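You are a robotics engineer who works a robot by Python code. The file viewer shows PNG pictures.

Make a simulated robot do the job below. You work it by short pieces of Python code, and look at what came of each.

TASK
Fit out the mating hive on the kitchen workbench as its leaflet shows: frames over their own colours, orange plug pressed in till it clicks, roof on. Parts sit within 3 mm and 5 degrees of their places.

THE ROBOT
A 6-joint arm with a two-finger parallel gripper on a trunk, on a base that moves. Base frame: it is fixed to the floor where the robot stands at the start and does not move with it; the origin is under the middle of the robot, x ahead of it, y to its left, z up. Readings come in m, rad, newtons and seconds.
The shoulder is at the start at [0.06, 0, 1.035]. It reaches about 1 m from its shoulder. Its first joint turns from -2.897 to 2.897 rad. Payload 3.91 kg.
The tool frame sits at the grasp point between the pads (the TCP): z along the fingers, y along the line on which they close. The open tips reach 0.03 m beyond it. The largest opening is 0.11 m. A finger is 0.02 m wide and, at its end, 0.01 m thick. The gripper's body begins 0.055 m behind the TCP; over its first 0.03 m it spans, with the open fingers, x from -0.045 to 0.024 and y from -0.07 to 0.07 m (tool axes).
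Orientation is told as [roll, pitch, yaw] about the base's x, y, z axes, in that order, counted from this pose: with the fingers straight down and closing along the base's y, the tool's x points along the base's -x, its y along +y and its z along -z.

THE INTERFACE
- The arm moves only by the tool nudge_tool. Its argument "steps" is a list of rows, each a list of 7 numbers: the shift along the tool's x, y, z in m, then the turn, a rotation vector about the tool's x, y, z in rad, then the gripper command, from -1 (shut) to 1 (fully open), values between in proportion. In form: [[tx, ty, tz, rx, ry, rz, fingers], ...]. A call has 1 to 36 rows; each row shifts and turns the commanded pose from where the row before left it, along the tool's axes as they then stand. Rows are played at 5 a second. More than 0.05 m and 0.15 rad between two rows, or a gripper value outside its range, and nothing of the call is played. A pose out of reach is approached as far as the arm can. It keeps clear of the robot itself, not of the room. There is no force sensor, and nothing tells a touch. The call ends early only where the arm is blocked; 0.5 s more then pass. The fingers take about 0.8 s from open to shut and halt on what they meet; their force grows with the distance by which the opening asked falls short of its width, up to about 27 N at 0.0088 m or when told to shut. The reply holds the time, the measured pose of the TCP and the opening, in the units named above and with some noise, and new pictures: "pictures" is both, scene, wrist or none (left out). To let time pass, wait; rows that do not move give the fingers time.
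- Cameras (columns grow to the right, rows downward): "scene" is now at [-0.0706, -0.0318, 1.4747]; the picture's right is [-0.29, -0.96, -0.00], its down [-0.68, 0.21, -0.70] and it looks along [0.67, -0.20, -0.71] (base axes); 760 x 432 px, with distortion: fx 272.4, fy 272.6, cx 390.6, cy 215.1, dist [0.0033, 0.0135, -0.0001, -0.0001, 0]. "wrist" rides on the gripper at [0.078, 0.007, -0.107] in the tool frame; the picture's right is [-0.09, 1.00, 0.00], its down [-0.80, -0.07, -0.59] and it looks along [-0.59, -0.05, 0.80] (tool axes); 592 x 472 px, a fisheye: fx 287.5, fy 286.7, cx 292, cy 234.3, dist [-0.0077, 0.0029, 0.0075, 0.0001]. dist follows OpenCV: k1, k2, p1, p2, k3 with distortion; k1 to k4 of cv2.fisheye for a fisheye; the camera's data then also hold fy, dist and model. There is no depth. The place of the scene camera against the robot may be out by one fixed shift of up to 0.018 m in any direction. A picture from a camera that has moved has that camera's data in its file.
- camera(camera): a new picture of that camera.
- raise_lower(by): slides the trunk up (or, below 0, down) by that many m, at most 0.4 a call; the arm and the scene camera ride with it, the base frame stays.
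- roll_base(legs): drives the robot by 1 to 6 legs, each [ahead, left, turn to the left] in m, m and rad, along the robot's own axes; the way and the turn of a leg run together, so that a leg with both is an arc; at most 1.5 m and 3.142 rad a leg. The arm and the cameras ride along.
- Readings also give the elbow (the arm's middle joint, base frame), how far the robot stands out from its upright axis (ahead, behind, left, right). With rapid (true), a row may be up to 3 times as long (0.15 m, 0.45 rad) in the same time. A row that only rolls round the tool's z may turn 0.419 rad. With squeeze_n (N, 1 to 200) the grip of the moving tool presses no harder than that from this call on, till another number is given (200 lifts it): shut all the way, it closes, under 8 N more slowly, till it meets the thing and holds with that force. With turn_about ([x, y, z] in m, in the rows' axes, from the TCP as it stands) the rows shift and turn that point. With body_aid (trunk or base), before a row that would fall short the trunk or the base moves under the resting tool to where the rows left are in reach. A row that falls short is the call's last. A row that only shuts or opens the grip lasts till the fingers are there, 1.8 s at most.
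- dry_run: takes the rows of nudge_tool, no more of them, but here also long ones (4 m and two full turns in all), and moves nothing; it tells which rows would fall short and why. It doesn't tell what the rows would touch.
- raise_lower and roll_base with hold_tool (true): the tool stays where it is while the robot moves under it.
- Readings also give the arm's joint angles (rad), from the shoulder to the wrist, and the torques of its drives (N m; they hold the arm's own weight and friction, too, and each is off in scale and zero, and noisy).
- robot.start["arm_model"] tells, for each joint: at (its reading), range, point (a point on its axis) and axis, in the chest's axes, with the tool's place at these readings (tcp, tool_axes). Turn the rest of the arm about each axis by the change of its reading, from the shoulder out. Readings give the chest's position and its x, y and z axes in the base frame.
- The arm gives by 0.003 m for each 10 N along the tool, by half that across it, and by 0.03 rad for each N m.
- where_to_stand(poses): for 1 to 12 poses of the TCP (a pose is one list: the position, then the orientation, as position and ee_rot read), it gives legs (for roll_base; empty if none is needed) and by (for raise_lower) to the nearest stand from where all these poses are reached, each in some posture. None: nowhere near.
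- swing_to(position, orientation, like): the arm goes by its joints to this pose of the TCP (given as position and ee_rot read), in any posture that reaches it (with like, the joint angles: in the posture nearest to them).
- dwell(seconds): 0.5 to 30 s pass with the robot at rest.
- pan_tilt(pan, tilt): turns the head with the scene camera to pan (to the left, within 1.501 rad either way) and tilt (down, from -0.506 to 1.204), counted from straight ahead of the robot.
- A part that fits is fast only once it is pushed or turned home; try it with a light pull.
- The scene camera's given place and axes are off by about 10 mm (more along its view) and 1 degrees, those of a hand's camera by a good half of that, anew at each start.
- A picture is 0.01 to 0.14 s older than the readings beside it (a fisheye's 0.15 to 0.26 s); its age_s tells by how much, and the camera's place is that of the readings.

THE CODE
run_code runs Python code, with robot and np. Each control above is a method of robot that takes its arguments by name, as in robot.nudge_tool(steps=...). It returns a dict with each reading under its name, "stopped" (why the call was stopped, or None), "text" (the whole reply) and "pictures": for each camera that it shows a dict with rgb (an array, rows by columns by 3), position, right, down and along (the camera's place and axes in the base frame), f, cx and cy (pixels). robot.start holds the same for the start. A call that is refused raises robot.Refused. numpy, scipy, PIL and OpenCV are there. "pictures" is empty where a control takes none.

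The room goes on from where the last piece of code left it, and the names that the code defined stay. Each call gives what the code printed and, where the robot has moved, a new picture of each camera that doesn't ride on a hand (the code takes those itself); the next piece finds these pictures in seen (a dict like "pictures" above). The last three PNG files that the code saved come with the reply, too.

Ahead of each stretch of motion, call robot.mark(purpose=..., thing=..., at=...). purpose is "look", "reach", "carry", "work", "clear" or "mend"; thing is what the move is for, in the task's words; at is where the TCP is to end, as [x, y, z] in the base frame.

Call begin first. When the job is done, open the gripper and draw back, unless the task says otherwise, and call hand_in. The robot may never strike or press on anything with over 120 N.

Request:
begin()

```text
The code runs in /workdir/runs/start0.
time: 0.0
position: [0.1457, -0.4148, 1.2709]
ee_rot: [0.001, 0.0, 0.0]
gripper_width: 0.1101
joint angles: [1.211, 0.239, 0.0, 1.161, 0.0, 1.742, -1.213]
joint torques: [1.06, -11.98, 1.29, -9.68, -1.03, 0.04, -0.11]
elbow: [0.0769, -0.0516, 1.4633]
trunk travel left (down, up): [-0.45, 0.09]
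robot x, y, heading: [-0.0014, -0.0011, -0.003]
stands out: [0.28, 0.28, 0.28, 0.484]
chest position: [-0.0003, 0.0003, 1.0347]
chest axes: [[1.0, 0.0, 0.0002], [0.0, 1.0, 0.0011], [-0.0002, -0.0011, 1.0]]
head pan, tilt: [-0.295, 0.792]
at 0 s; pictures: scene
```

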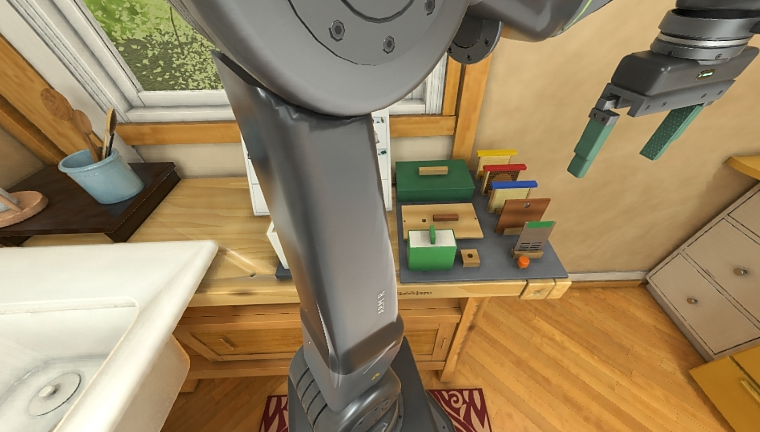

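```python
import json
from PIL import Image
s=robot.start
for k,v in s.items():
    if k!='pictures': print(k, v)
print({k:(v if k!='rgb' else v.shape) for k,v in s['pictures']['scene'].items()})
w=robot.camera(camera='wrist')
print(w['text'])
pw=w['pictures']['wrist']
print({k:(v if k!='rgb' else v.shape) for k,v in pw.items()})
Image.fromarray(pw['rgb']).resize((1184,944),Image.LANCZOS).save('w0.png')
im=Image.fromarray(s['pictures']['scene']['rgb'])
im.crop((220,90,600,320)).resize((1520,920),Image.LANCZOS).save('s0.png')
```

```text
stopped None
text time: 0.0
position: [0.1457, -0.4148, 1.2709]
ee_rot: [0.001, 0.0, 0.0]
gripper_width: 0.1101
joint angles: [1.211, 0.239, 0.0, 1.161, 0.0, 1.742, -1.213]
joint torques: [1.06, -11.98, 1.29, -9.68, -1.03, 0.04, -0.11]
elbow: [0.0769, -0.0516, 1.4633]
trunk travel left (down, up): [-0.45, 0.09]
robot x, y, heading: [-0.0014, -0.0011, -0.003]
stands out: [0.28, 0.28, 0.28, 0.484]
chest position: [-0.0003, 0.0003, 1.0347]
chest axes: [[1.0, 0.0, 0.0002], [0.0, 1.0, 0.0011], [-0.0002, -0.0011, 1.0]]
head pan, tilt: [-0.295, 0.792]
time 0.0
position [0.1457, -0.4148, 1.2709]
ee_rot [0.001, 0.0, 0.0]
gripper_width 0.1101
joint angles [1.211, 0.239, 0.0, 1.161, 0.0, 1.742, -1.213]
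joint torques [1.06, -11.98, 1.29, -9.68, -1.03, 0.04, -0.11]
elbow [0.0769, -0.0516, 1.4633]
trunk travel left (down, up) [-0.45, 0.09]
robot x, y, heading [-0.0014, -0.0011, -0.003]
stands out [0.28, 0.28, 0.28, 0.484]
chest position [-0.0003, 0.0003, 1.0347]
chest axes [[1.0, 0.0, 0.0002], [0.0, 1.0, 0.0011], [-0.0002, -0.0011, 1.0]]
head pan, tilt [-0.295, 0.792]
arm_model {'at': [1.21213, 0.23946, 0.0, 1.16082, 0.0, 1.74114, -1.21213], 'range': [[-2.86234, 2.86234], [-1.46608, 2.05949], [0.0, 0.0], [0.03491, 2.6529], [-2.86234, 2.86234], [-2.00713, 2.00713], [-3.00197, 3.00197]], 'point': [[0.0602, 0.0009, -0.1799], [0.0602, 0.0011, 0.0001], [0.071, -0.0274, 0.1255], [0.0791, -0.0485, 0.4297], [0.1219, -0.1627, 0.4001], [0.1456, -0.4115, 0.4419], [0.1456, -0.4115, 0.3719]], 'axis': [[-0.0002, -0.0011, -1.0], [0.9364, 0.351, -0.0006], [0.0, 0.0, 0.0], [0.9364, 0.351, -0.0006], [0.346, -0.9226, 0.1705], [0.9364, 0.351, -0.0006], [-0.0003, -0.0011, -1.0]], 'slides': [False, False, False, False, False, False, False], 'tcp': [0.1456, -0.4117, 0.2369], 'tool_axes': [[-1.0, 0.0, 0.0003], [0.0, 1.0, -0.0011], [-0.0003, -0.0011, -1.0]]}
{'position': array([-0.0706, -0.0318,  1.4747]), 'right': array([-0.2902, -0.957 , -0.0011]), 'down': array([-0.6817,  0.2075, -0.7016]), 'along': array([ 0.6717, -0.2028, -0.7125]), 'f': 272.4, 'cx': 390.6, 'cy': 215.1, 'fy': 272.6, 'dist': array([ 0.0033,  0.0135, -0.0001, -0.0001,  0.    ]), 'model': 'radial', 'age_s': 0.037, 'rgb': (432, 760, 3)}
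taken
{'position': array([ 0.0674, -0.4089,  1.3783]), 'right': array([8.780e-02, 9.961e-01, 1.000e-04]), 'down': array([ 0.7997, -0.0705,  0.5962]), 'along': array([ 0.594 , -0.0522, -0.8028]), 'f': 287.5, 'cx': 292.0, 'cy': 234.3, 'fy': 286.7, 'dist': array([-0.0077,  0.0029,  0.0075,  0.0001]), 'model': 'fisheye', 'age_s': 0.2, 'rgb': (472, 592, 3)}
at 0 s; pictures: w0.png, s0.png
```

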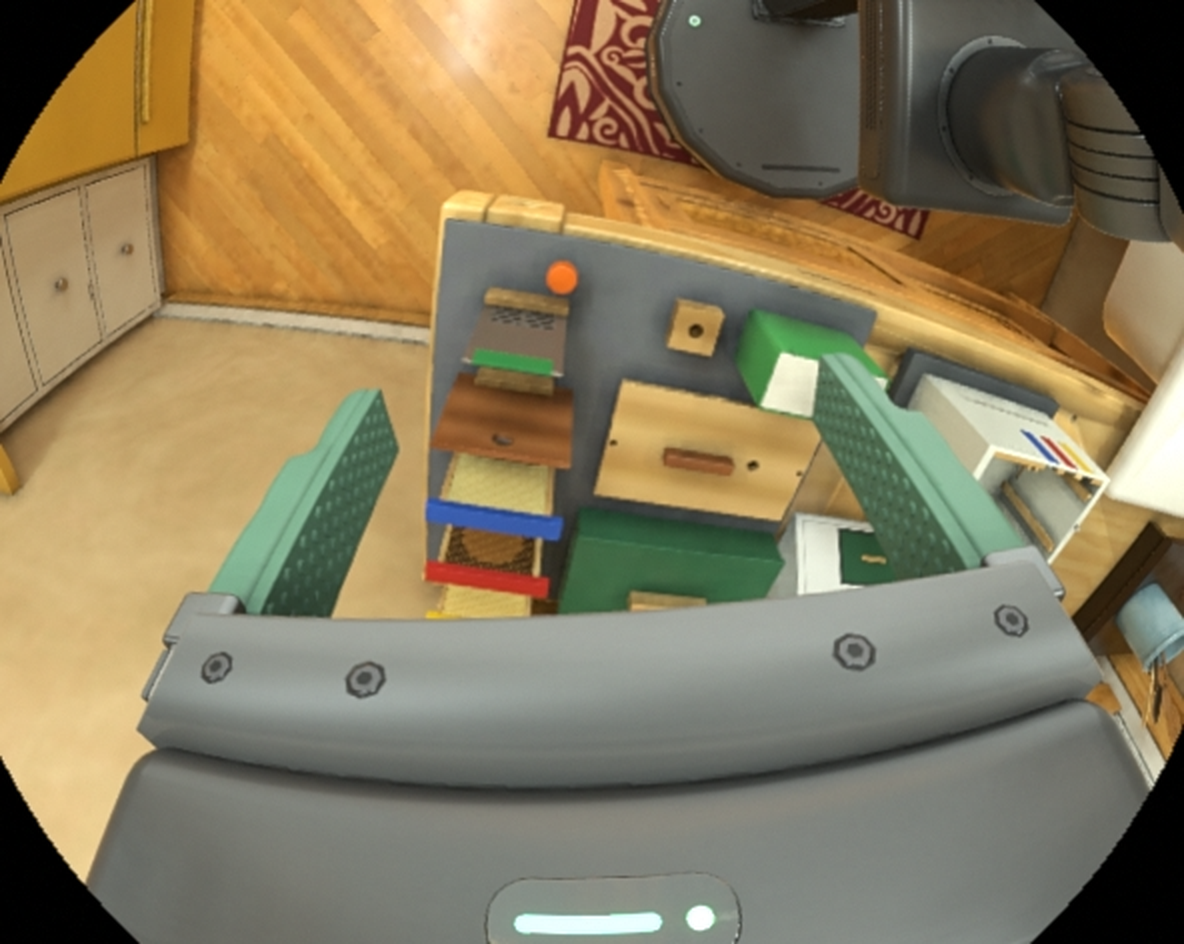

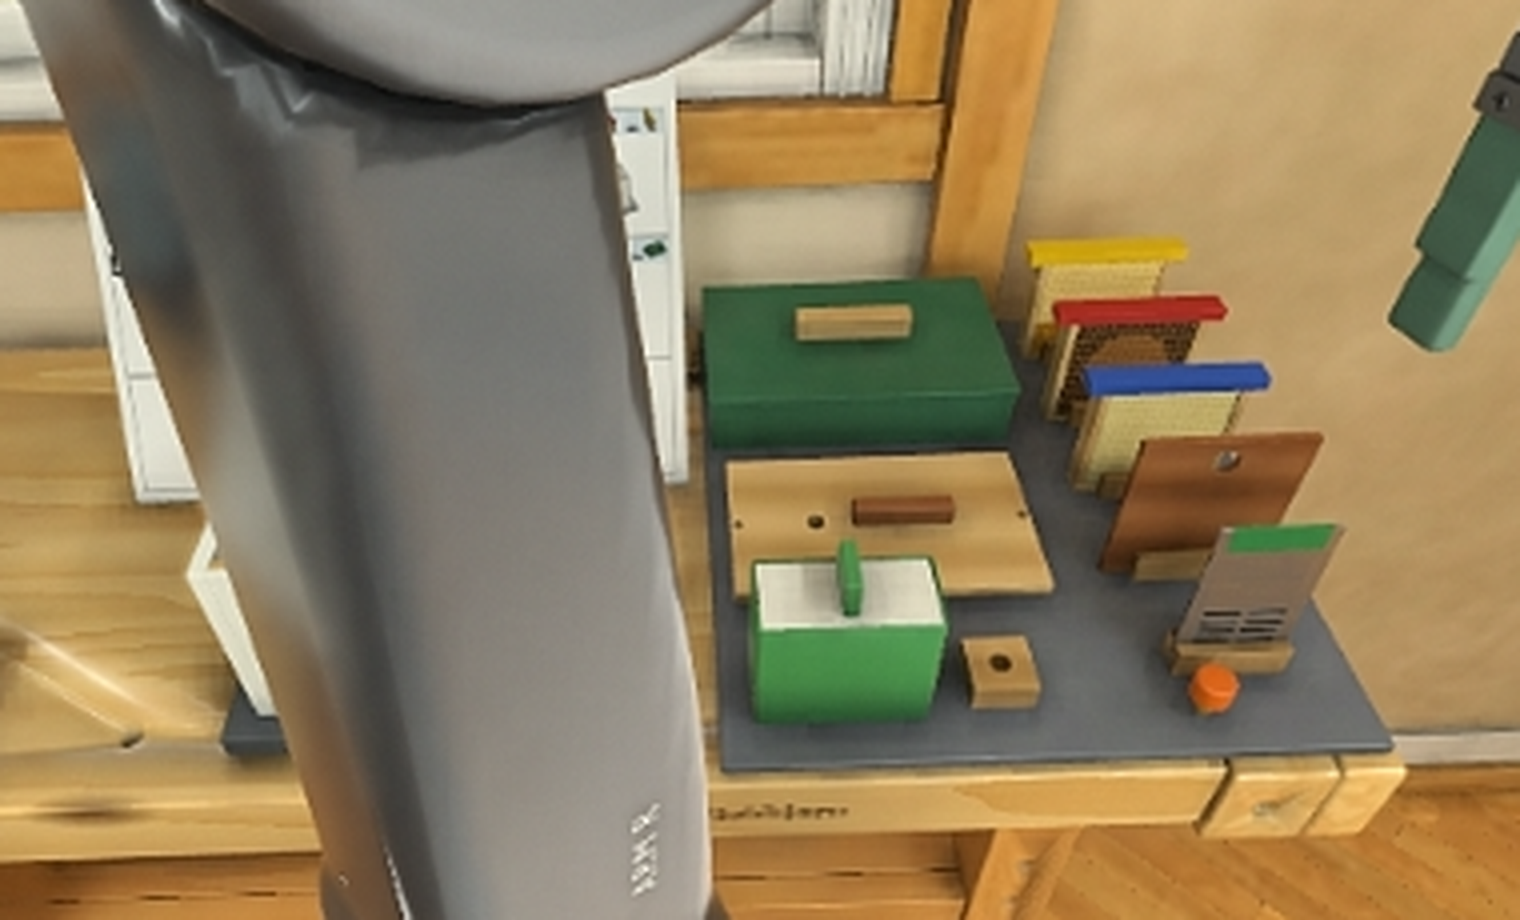

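```python
import cv2
from scipy.spatial.transform import Rotation as Rot
from PIL import ImageDraw
np.set_printoptions(precision=4,suppress=True,linewidth=160)
def camR(c): return np.array([c['right'],c['down'],c['along']]).T
def K(c): return np.array([[c['f'],0,c['cx']],[0,c['fy'],c['cy']],[0,0,1.]])
def ray(c,u,v):
    if c['model']=='fisheye':
        x=(u-c['cx'])/c['f']; y=(v-c['cy'])/c['fy']; td=np.hypot(x,y); k=c['dist']; t=td
        for _ in range(20): t=td/(1+k[0]*t**2+k[1]*t**4+k[2]*t**6+k[3]*t**8)
        d=np.array([x/max(td,1e-9)*np.sin(t),y/max(td,1e-9)*np.sin(t),np.cos(t)])
    else:
        p=cv2.undistortPoints(np.array([[[u,v]]],float),K(c),np.array(c['dist']))[0,0]
        d=np.array([p[0],p[1],1.]); d/=np.linalg.norm(d)
    d=camR(c)@d
    return d/np.linalg.norm(d)
def proj(c,P):
    P=np.atleast_2d(P); q=(P-c['position'])@camR(c)
    if c['model']=='fisheye':
        r=np.hypot(q[:,0],q[:,1]); t=np.arctan2(r,q[:,2]); k=c['dist']
        td=t*(1+k[0]*t**2+k[1]*t**4+k[2]*t**6+k[3]*t**8); r=np.maximum(r,1e-12)
        return np.c_[c['cx']+c['f']*td*q[:,0]/r, c['cy']+c['fy']*td*q[:,1]/r]
    x=q[:,0]/q[:,2]; y=q[:,1]/q[:,2]; k=c['dist']; r2=x*x+y*y; s=1+k[0]*r2+k[1]*r2**2+k[4]*r2**3
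    return np.c_[c['cx']+c['f']*(x*s+2*k[2]*x*y+k[3]*(r2+2*x*x)), c['cy']+c['fy']*(y*s+k[2]*(r2+2*y*y)+2*k[3]*x*y)]
def onz(c,u,v,z):
    d=ray(c,u,v); return c['position']+d*(z-c['position'][2])/d[2]
def tri(obs):
    A=np.zeros((3,3)); b=np.zeros(3)
    for c,u,v in obs:
        d=ray(c,u,v); M=np.eye(3)-np.outer(d,d); A+=M; b+=M@c['position']
    P=np.linalg.solve(A,b)
    return P,[np.round(proj(c,P)[0]-[u,v],1) for c,u,v in obs]
def crop(c,box,sc,name,grid=20):
    im=Image.fromarray(c['rgb']).crop(box); im=im.resize((im.width*sc,im.height*sc),Image.BICUBIC)
    d=ImageDraw.Draw(im)
    if grid:
        for x in range((box[0]//grid+1)*grid,box[2],grid):
            X=(x-box[0]+.5)*sc; d.line([(X,0),(X,8)],fill='magenta'); d.text((X+2,8),str(x),fill='magenta')
        for y in range((box[1]//grid+1)*grid,box[3],grid):
            Y=(y-box[1]+.5)*sc; d.line([(0,Y),(8,Y)],fill='magenta'); d.text((10,Y-4),str(y),fill='magenta')
    im.save(name); return im
S0=s['pictures']['scene']; W0=pw
def sp(x,y): return (220+x/4-.5,90+y/4-.5)
def wp(x,y): return (x/2-.5,y/2-.5)
pts={'plug top':((1214,682),(562,277)),'block hole':((1001,662),(696,331)),'mat FR':((1392,746),(444,218)),'mat FL':((724,768),(876,312)),
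'board hole':((816,521),(753,465)),'board R hole':((1021,514),(613,442)),'board L hole':((738,523),(799,473)),'board FR':((1053,588),(623,380)),'board BR':((1007,453),(595,493)),
'div hole':((1228,460),(503,439)),'div TL':((1142,439),(571,467)),'div TR':((1323,434),(432,446)),'blue TR':((1267,366),(427,513)),'red TR':((1222,298),(425,578)),'hive FLtop':((189,575),(1108,480))}
for k,(a,b) in pts.items():
    print(k,*tri([(S0,*sp(*a)),(W0,*wp(*b))]))
crop(W0,(380,140,592,330),6,'a.png')
```

```text
plug top [ 0.2002 -0.439   0.9417] [array([-0.4, -0.5]), array([-0.3, -0.7])]
block hole [ 0.258  -0.3324  0.9306] [array([-0.6, -1.1]), array([-0.4, -1.6])]
mat FR [ 0.145  -0.5311  0.9146] [array([-0.6, -0.5]), array([-0.4, -0.8])]
mat FL [ 0.253  -0.1521  0.905 ] [array([-0.7, -1.5]), array([-0.5, -1.9])]
board hole [ 0.4072 -0.2708  0.9258] [array([-0.4, -1.1]), array([-0.3, -1.6])]
board R hole [ 0.3687 -0.4093  0.9273] [array([-0.3, -0.7]), array([-0.2, -1. ])]
board L hole [ 0.423  -0.2188  0.9241] [array([-0.4, -1.2]), array([-0.3, -1.6])]
board FR [ 0.3037 -0.3965  0.926 ] [array([-0.4, -0.8]), array([-0.3, -1.2])]
board BR [ 0.4284 -0.431   0.9271] [array([-0.3, -0.8]), array([-0.2, -1.1])]
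div hole [ 0.3006 -0.4921  1.0157] [array([-0.1, -0.2]), array([-0.1, -0.3])]
div TL [ 0.3226 -0.4421  1.0275] [array([-0.1, -0.3]), array([-0.1, -0.5])]
div TR [ 0.289  -0.5423  1.0343] [array([-0.2, -0.4]), array([-0.2, -0.6])]
blue TR [ 0.3673 -0.5699  1.0193] [array([0., 0.]), array([0.1, 0.1])]
red TR [ 0.4502 -0.5964  1.0149] [array([-0.1, -0.5]), array([-0.1, -0.7])]
hive FLtop [0.3713 0.1102 1.0407] [array([-0.8, -2.7]), array([-0.5, -2.7])]
at 0 s; pictures: a.png
```

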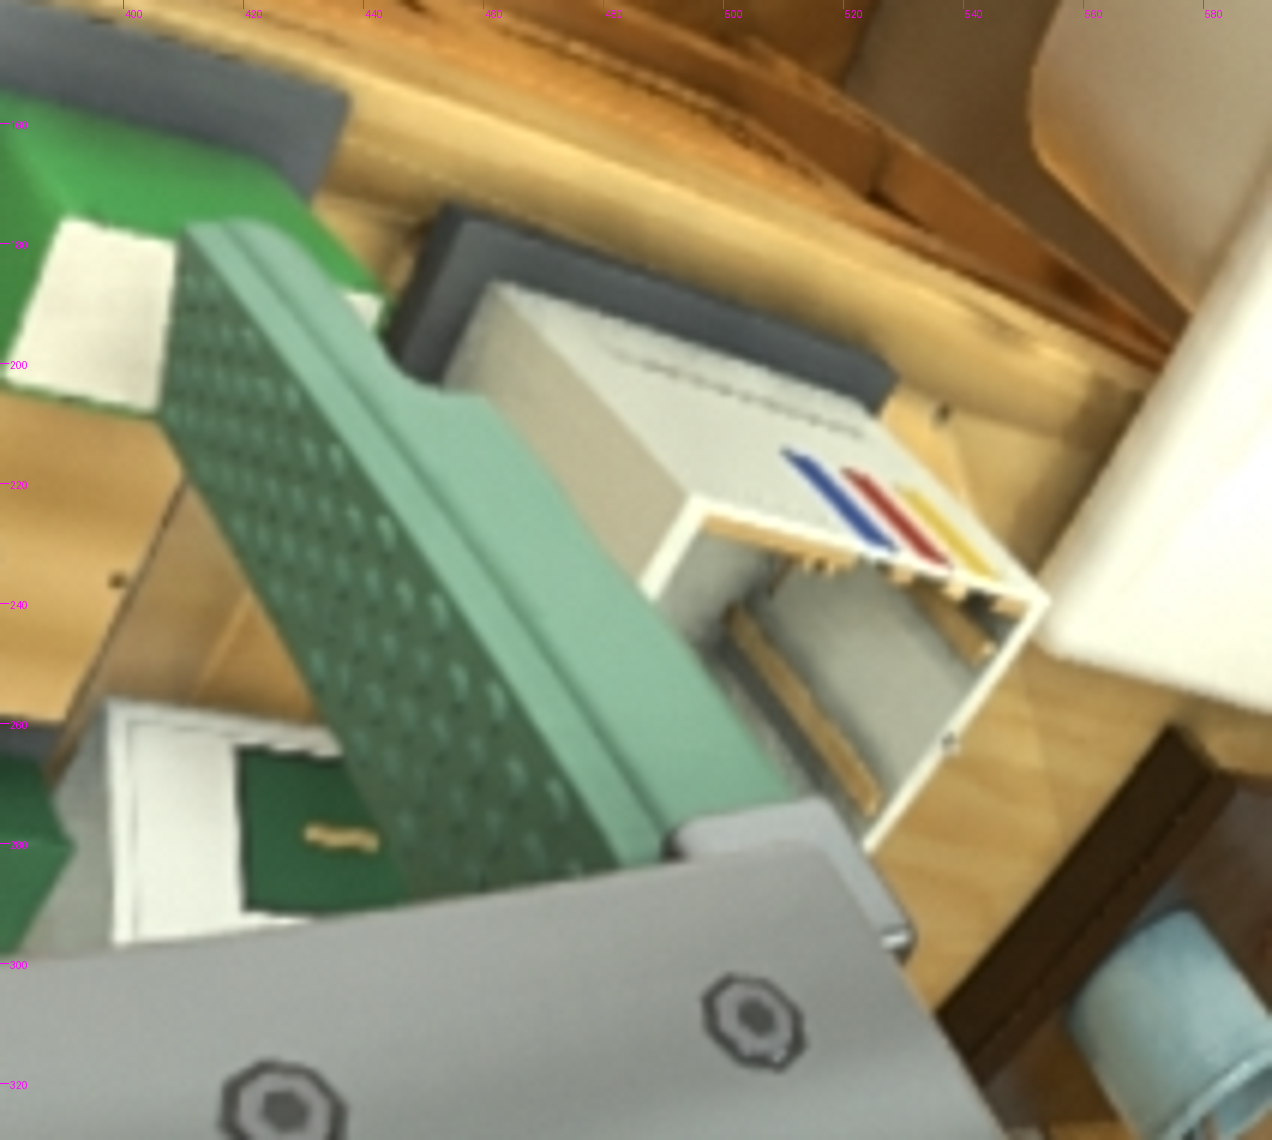

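```python
print('leaflet BR',tri([(S0,*sp(687,481)),(W0,397.5,257)]))
print('leaflet BL',onz(S0,*sp(137,500),0.905), onz(S0,*sp(687,481),0.905))
print('hive base FL',tri([(S0,*sp(222,742)),(W0,529,202)]))
for n,p in {'hive FR top':(495,222),'hive FL top':(554,239),'pin':(537.5,263),'hive L back':(524,281)}.items(): print(n,onz(W0,*p,1.04))
R0=np.diag([-1.,1,-1])
def e2R(e): return Rot.from_euler('xyz',e).as_matrix()@R0
def R2e(R): return Rot.from_matrix(R@R0).as_euler('xyz')
AM=s['arm_model']
def fk(q,chest=np.array([0,0,1.0347]),CA=np.eye(3)):
    T=np.eye(4); pts=[]
    for i in range(7):
        a=np.array(AM['axis'][i]); p=np.array(AM['point'][i])
        pts.append((T@np.r_[p,1])[:3])
        if np.linalg.norm(a)<.5: continue
        R=Rot.from_rotvec(a/np.linalg.norm(a)*(q[i]-AM['at'][i])).as_matrix(); M=np.eye(4); M[:3,:3]=R; M[:3,3]=p-R@p; T=T@M
    P=(T@np.r_[AM['tcp'],1])[:3]; R=T[:3,:3]@np.array(AM['tool_axes']).T
    return chest+CA@P, CA@R, chest+np.array(pts)@CA.T
from scipy.optimize import least_squares
def ik(P,R,q0,chest=np.array([0,0,1.0347])):
    idx=[0,1,3,4,5,6]; rg=np.array(AM['range'])[idx]
    def f(x):
        q=np.zeros(7); q[idx]=x; p,r,_=fk(q,chest)
        return np.r_[p-P,0.3*Rot.from_matrix(r@R.T).as_rotvec()]
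    r=least_squares(f,np.clip(np.array(q0)[idx],rg[:,0]+1e-4,rg[:,1]-1e-4),bounds=(rg[:,0],rg[:,1])); q=np.zeros(7); q[idx]=r.x
    return q,np.linalg.norm(r.fun)
print(fk(s['joint angles']))
YB=-0.28
def Rz(a): return Rot.from_euler('z',a).as_matrix()
def B2W(p): return Rz(YB)@np.array(p,float)
def W2B(p): return Rz(-YB)@np.array(p,float)
for k,(a,b) in pts.items(): print(k,W2B(tri([(S0,*sp(*a)),(W0,*wp(*b))])[0]))
print(W2B(onz(S0,*sp(137,500),0.905)), W2B(onz(S0,*sp(687,481),0.905)))
for uv in [(678,72),(678,106),(680,234),(683,358),(687,481)]:
    d=W2B(ray(S0,*sp(*uv))); o=W2B(S0['position']); vv=W2B(onz(S0,*sp(687,481),0.905))[1]; print(d, o+d*(0.65-o[0])/d[0])
for uv in [(80,175),(128,375),(137,500)]:
    d=W2B(ray(S0,*sp(*uv))); o=W2B(S0['position']); vv=W2B(onz(S0,*sp(137,500),0.905))[1]; print(o+d*(vv-o[1])/d[1])
```

```text
leaflet BR (array([ 0.4994, -0.2044,  0.9011]), [array([-0.5, -1.9]), array([-0.3, -2.5])])
leaflet BL [0.5859 0.1901 0.905 ] [ 0.4874 -0.2023  0.905 ]
hive base FL (array([0.3573, 0.1314, 0.9122]), [array([-0.9, -2.9]), array([-0.5, -2.9])])
hive FR top [ 0.322  -0.0826  1.04  ]
hive FL top [0.3787 0.1191 1.04  ]
pin [0.444  0.1014 1.04  ]
hive L back [0.4974 0.0865 1.04  ]
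(array([ 0.146 , -0.4113,  1.2717]), array([[-1.    , -0.002 , -0.0005],
       [-0.002 ,  1.    , -0.0006],
       [ 0.0005, -0.0006, -1.    ]]), array([[ 0.0602,  0.0009,  0.8548],
       [ 0.0602,  0.0011,  1.0348],
       [ 0.071 , -0.0273,  1.1602],
       [ 0.0791, -0.0483,  1.4644],
       [ 0.122 , -0.1625,  1.4349],
       [ 0.146 , -0.4112,  1.4767],
       [ 0.146 , -0.4112,  1.4067]]))
plug top [ 0.3138 -0.3666  0.9417]
block hole [ 0.3398 -0.2482  0.9306]
mat FR [ 0.2862 -0.4703  0.9146]
mat FL [ 0.2852 -0.0762  0.905 ]
board hole [ 0.4662 -0.1478  0.9258]
board R hole [ 0.4675 -0.2915  0.9273]
board L hole [ 0.467  -0.0934  0.9241]
board FR [ 0.4015 -0.2972  0.926 ]
board BR [ 0.5309 -0.2958  0.9271]
div hole [ 0.4249 -0.3899  1.0157]
div TL [ 0.4322 -0.3358  1.0275]
div TR [ 0.4276 -0.4413  1.0343]
blue TR [ 0.5105 -0.4462  1.0193]
red TR [ 0.5975 -0.4488  1.0149]
hive FLtop [0.3264 0.2085 1.0407]
[0.5106 0.3446 0.905 ] [ 0.5243 -0.0598  0.905 ]
[ 0.9141 -0.0072 -0.4054] [ 0.65   -0.0557  1.1602]
[ 0.9027 -0.007  -0.4301] [ 0.65   -0.0556  1.1369]
[ 0.8516 -0.0077 -0.5242] [ 0.65   -0.0565  1.0382]
[ 0.7891 -0.0094 -0.6142] [ 0.65   -0.0585  0.9227]
[ 0.7154 -0.0119 -0.6986] [ 0.65   -0.0618  0.7823]
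[0.6152 0.3446 1.1079]
[0.5673 0.3446 0.9763]
[0.5106 0.3446 0.905 ]
at 0 s; pictures: none, as the robot has not moved
```

```python
print({k:v for k,v in w.items() if k!='pictures'})
cs=[robot.camera(camera='wrist')['pictures']['wrist'] for i in range(4)]
for c in cs: print(c['position'],c['along'],c['right'])
from scipy.spatial.transform import Slerp
from scipy.interpolate import CubicSpline
class St: pass
st=St(); st.P=np.array(s['position']); st.R=e2R(s['ee_rot']); st.g=1.0; st.q=np.array(s['joint angles']); st.last=s
def TB(yaw=0,pitch=0,roll=0):
    # tool orientation in bench frame: yaw about z, pitch>0 leans the fingers forward
    return Rz(YB+yaw)@Rot.from_euler('y',-pitch).as_matrix()@Rot.from_euler('x',roll).as_matrix()@R0
def gw(wd): return float(np.clip(wd/0.11*2-1,-1,1))
def poses2rows(poses,P=None,R=None):
    P=st.P if P is None else P; R=st.R if R is None else R; rows=[]
    for p,r,g in poses:
        rows.append([*map(float,R.T@(p-P)),*map(float,Rot.from_matrix(R.T@r).as_rotvec()),float(g)]); P,R=p,r
    return rows
def plan(wps,v=0.04,wv=0.13,blend=0.04,ease=True):
    # wps: list of (P,R,g) ; polyline with rounded corners
    nodes=[(st.P,st.R,st.g)]+[(np.array(p,float),r,g) for p,r,g in wps]
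    L=[0]
    for a,b in zip(nodes[:-1],nodes[1:]):
        L.append(L[-1]+max(np.linalg.norm(b[0]-a[0])/v,Rot.from_matrix(a[1].T@b[1]).magnitude()/wv,1e-3))
    L=np.array(L); sl=Slerp(L,Rot.from_matrix([n[1] for n in nodes])); PP=np.array([n[0] for n in nodes]); G=[n[2] for n in nodes]
    def lin(t): return np.array([np.interp(t,L,PP[:,k]) for k in range(3)])
    def pos(t):
        for i in range(1,len(nodes)-1):
            h=min(blend/v,(L[i]-L[i-1])/2,(L[i+1]-L[i])/2)
            if abs(t-L[i])<h:
                x=(t-L[i]+h)/(2*h); return (1-x)**2*lin(L[i]-h)+2*x*(1-x)*PP[i]+x*x*lin(L[i]+h)
        return lin(t)
    T=L[-1]; n=int(np.ceil(T+(1.5 if ease else 0)))
    wts=np.ones(n)
    if ease and n>=3: wts[0]=.5; wts[-1]=.35; wts[-2]=.75
    ts=np.cumsum(wts)/wts.sum()*T
    return [(pos(t),sl(min(t,T)).as_matrix(),float(np.interp(t,L,G))) for t in ts]
def show(r):
    P=np.array(r['position']); R=e2R(r['ee_rot'])
    print('t',r['time'],'stop',r['stopped'],'B',W2B(P),'eul',R2e(Rz(-YB)@R),'w',r['gripper_width'],'errB mm',np.round(W2B(P-st.P)*1e3,1),'rot err',np.round(W2B(Rot.from_matrix(R@st.R.T).as_rotvec()),4))
    print('   q',r['joint angles'],'tau',r['joint torques'],'chest',r['chest position'])
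LOG=[]
def play(poses,pictures='none',**kw):
    r=None
    for i in range(0,len(poses),36):
        ch=poses[i:i+36]
        r=robot.nudge_tool(steps=poses2rows(ch),pictures=pictures,**kw)
        st.P,st.R,st.g=ch[-1]; st.q=np.array(r['joint angles']); st.last=r; LOG.append((st.P.copy(),st.R.copy(),{k:v for k,v in r.items() if k!='pictures'}))
        show(r)
        if r['stopped']:
            print(r['text']); st.P=np.array(r['position']); st.R=e2R(r['ee_rot']); raise RuntimeError('stopped')
    return r
def dry(poses):
    rows=poses2rows(poses)
    print(len(rows),'rows; max',max(np.linalg.norm(r[:3]) for r in rows),max(np.linalg.norm(r[3:6]) for r in rows))
    print(robot.dry_run(steps=rows[:36])['text'])
    q=st.q; ch=np.array(st.last['chest position'])
    for k,(p,r,g) in enumerate(poses):
        q,e=ik(p,r,q,ch)
        if k%4==0 or k==len(poses)-1 or e>1e-3: print(k,W2B(p),np.round(q,2),round(e,4))
def snap(cam='wrist',n=4):
    cs=[robot.camera(camera=cam)['pictures'][cam] for i in range(n)]
    c=dict(cs[-1]); c['rgb']=np.mean([x['rgb'].astype(float) for x in cs],0).round().astype(np.uint8)
    for k in ['position','right','down','along']: c[k]=np.mean([x[k] for x in cs],0)
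    c['cmd']=(st.P.copy(),st.R.copy()); c['meas']=(np.array(st.last['position']),e2R(st.last['ee_rot']))
    return c
def save(c,name,sc=2,rot=False):
    im=Image.fromarray(c['rgb']); im=im.resize((im.width*sc,im.height*sc),Image.LANCZOS)
    if rot: im=im.rotate(180)
    im.save(name)
p1=plan([(B2W([0.47,0.10,1.23]),TB(0,0.62),1.0)])
dry(p1)
```

```text
{'stopped': None, 'text': 'taken', 'taken': ''}
[ 0.0674 -0.4089  1.3783] [ 0.594  -0.0522 -0.8028] [0.0878 0.9961 0.0001]
[ 0.0674 -0.4089  1.3783] [ 0.594  -0.0522 -0.8028] [0.0878 0.9961 0.0001]
[ 0.0674 -0.4089  1.3783] [ 0.594  -0.0522 -0.8028] [0.0878 0.9961 0.0001]
[ 0.0674 -0.4089  1.3783] [ 0.594  -0.0522 -0.8028] [0.0878 0.9961 0.0001]
15 rows; max 0.03735973487894361 0.049894117431896354
every row is in reach
0 [ 0.2626 -0.3415  1.2694] [ 1.18  0.22  0.    1.19  0.02  1.73 -1.17] 0.0
4 [ 0.3259 -0.2067  1.2574] [ 0.87  0.    0.    1.43  0.13  1.55 -0.77] 0.0
8 [ 0.3892 -0.0719  1.2453] [ 0.39 -0.12  0.    1.6   0.07  1.28 -0.23] 0.0
12 [0.4526 0.0629 1.2333] [-0.09 -0.06  0.    1.69 -0.23  0.99  0.42] 0.0
14 [0.47 0.1  1.23] [-0.19 -0.01  0.    1.69 -0.34  0.92  0.6 ] 0.0
at 0 s; pictures: scene
```

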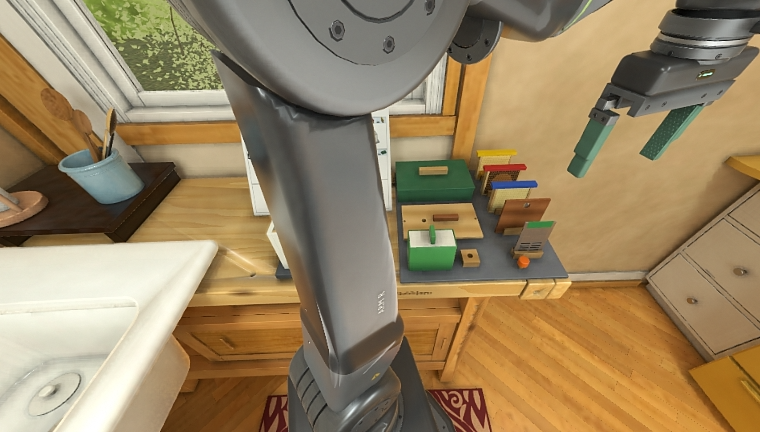

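```python
p1=plan([(B2W([0.47,0.125,1.23]),TB(0,0.62),1.0)])
robot.mark(purpose='look',thing='leaflet',at=list(map(float,p1[-1][0])))
play(p1[:8]); W1=snap(); save(W1,'w1.png',rot=True)
play(p1[8:]); W2=snap(); save(W2,'w2.png',3,rot=True)
```

```text
t 2.1 stop None B [ 0.3735 -0.0889  1.2452] eul [-0.024 -0.341  0.131] w 0.1101 errB mm [ 0.1  2.9 -3.1] rot err [-0.0015  0.0007 -0.0025]
   q [0.454, -0.12, 0.0, 1.585, 0.077, 1.344, -0.304] tau [1.0, -2.93, 1.36, -10.36, -0.91, -0.23, -0.13] chest [-0.0003, 0.0001, 1.0347]
t 4.1 stop None B [0.4699 0.1256 1.2289] eul [-0.002 -0.619 -0.003] w 0.1101 errB mm [-0.1  0.6 -1.1] rot err [-0.0016  0.001  -0.0042]
   q [-0.271, 0.009, 0.0, 1.688, -0.389, 0.937, 0.702] tau [1.38, -6.69, 1.1, -10.0, -1.19, -0.53, -0.15] chest [-0.0, 0.0003, 1.0347]
at 4 s; pictures: scene, w1.png, w2.png
```

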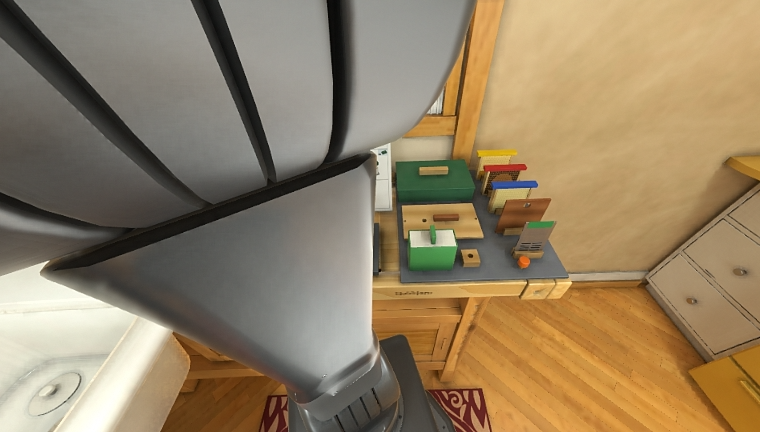

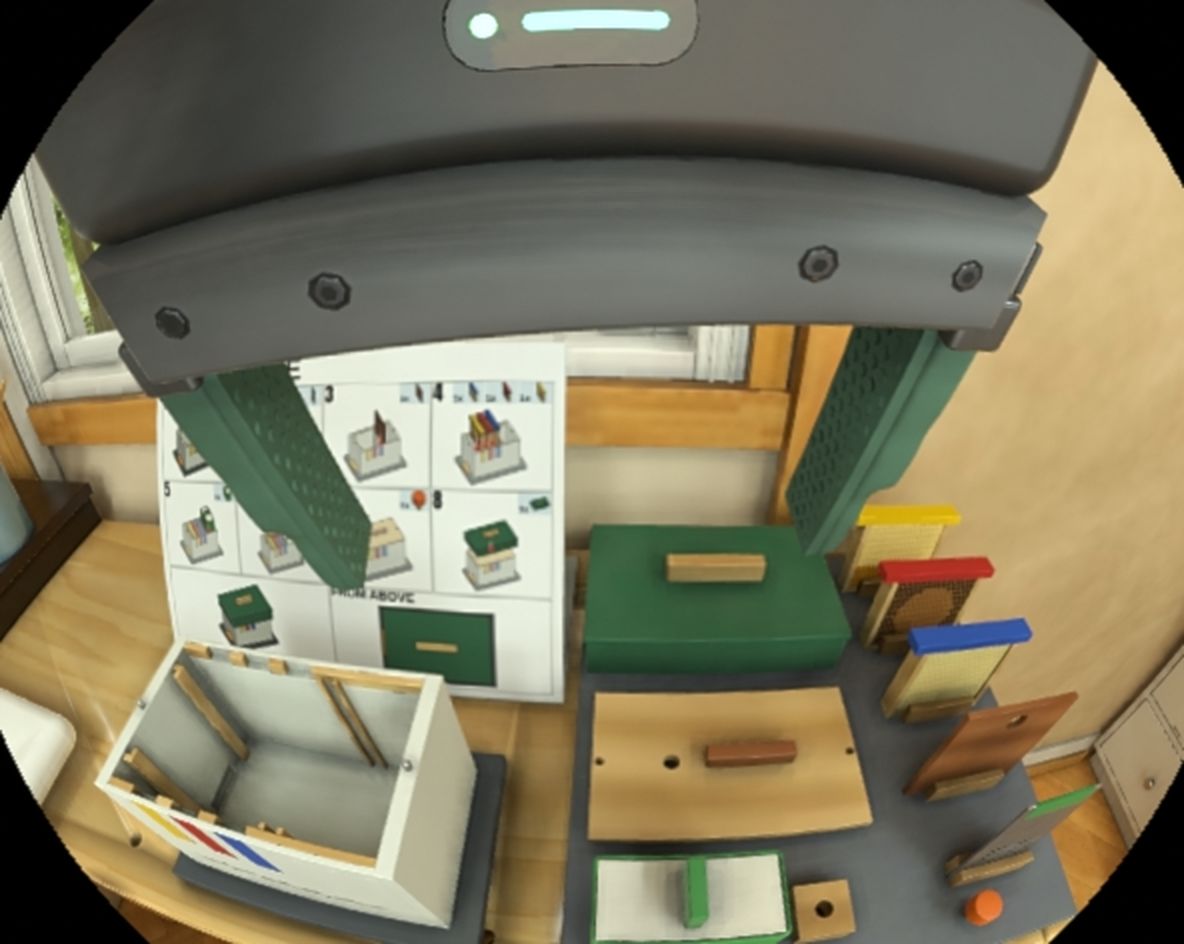

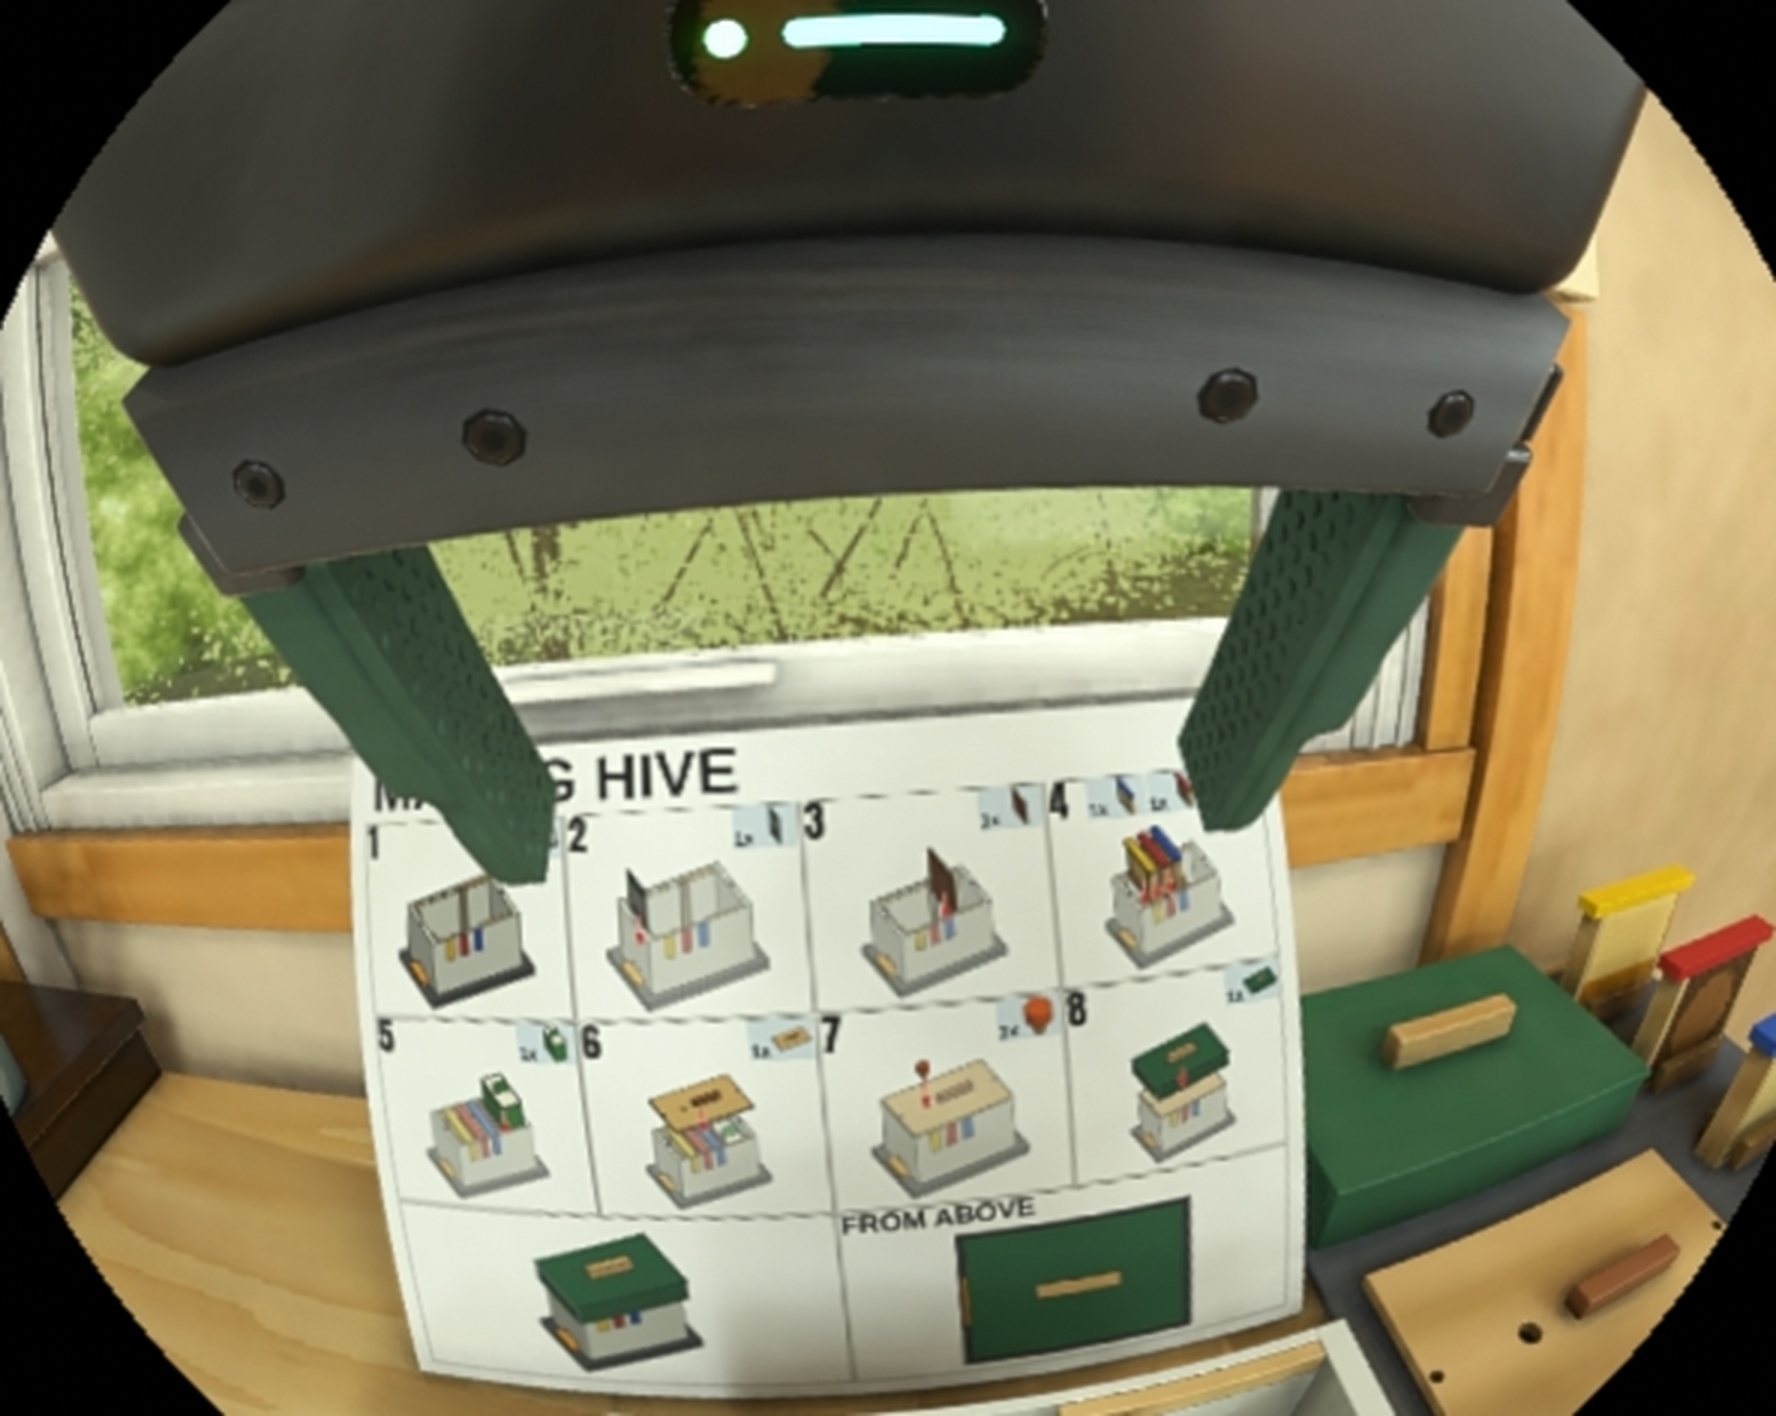

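```python
W2=snap(n=12)
def rect(c,O,ex,ey,wd,ht,res,name=None,grid=None):
    # rectified view of a plane: origin O (top-left), ex right, ey down (base frame)
    nx,ny=int(wd/res),int(ht/res); X,Y=np.meshgrid(np.arange(nx)*res,np.arange(ny)*res)
    P=O+X.reshape(-1,1)*ex+Y.reshape(-1,1)*ey; uv=proj(c,P).astype(np.float32)
    im=cv2.remap(c['rgb'],uv[:,0].reshape(ny,nx),uv[:,1].reshape(ny,nx),cv2.INTER_CUBIC)
    if name: Image.fromarray(im).save(name)
    return im
im=Image.fromarray(W2['rgb']).rotate(180)
im.crop((120,255,280,410)).resize((1440,1395),Image.LANCZOS).save('a.png')
im.crop((265,245,435,405)).resize((1530,1440),Image.LANCZOS).save('b.png')
Image.fromarray(W1['rgb']).rotate(180).crop((40,310,260,472)).resize((1540,1134),Image.LANCZOS).save('c.png')
```

```text
at 4 s; pictures: a.png, b.png, c.png
```

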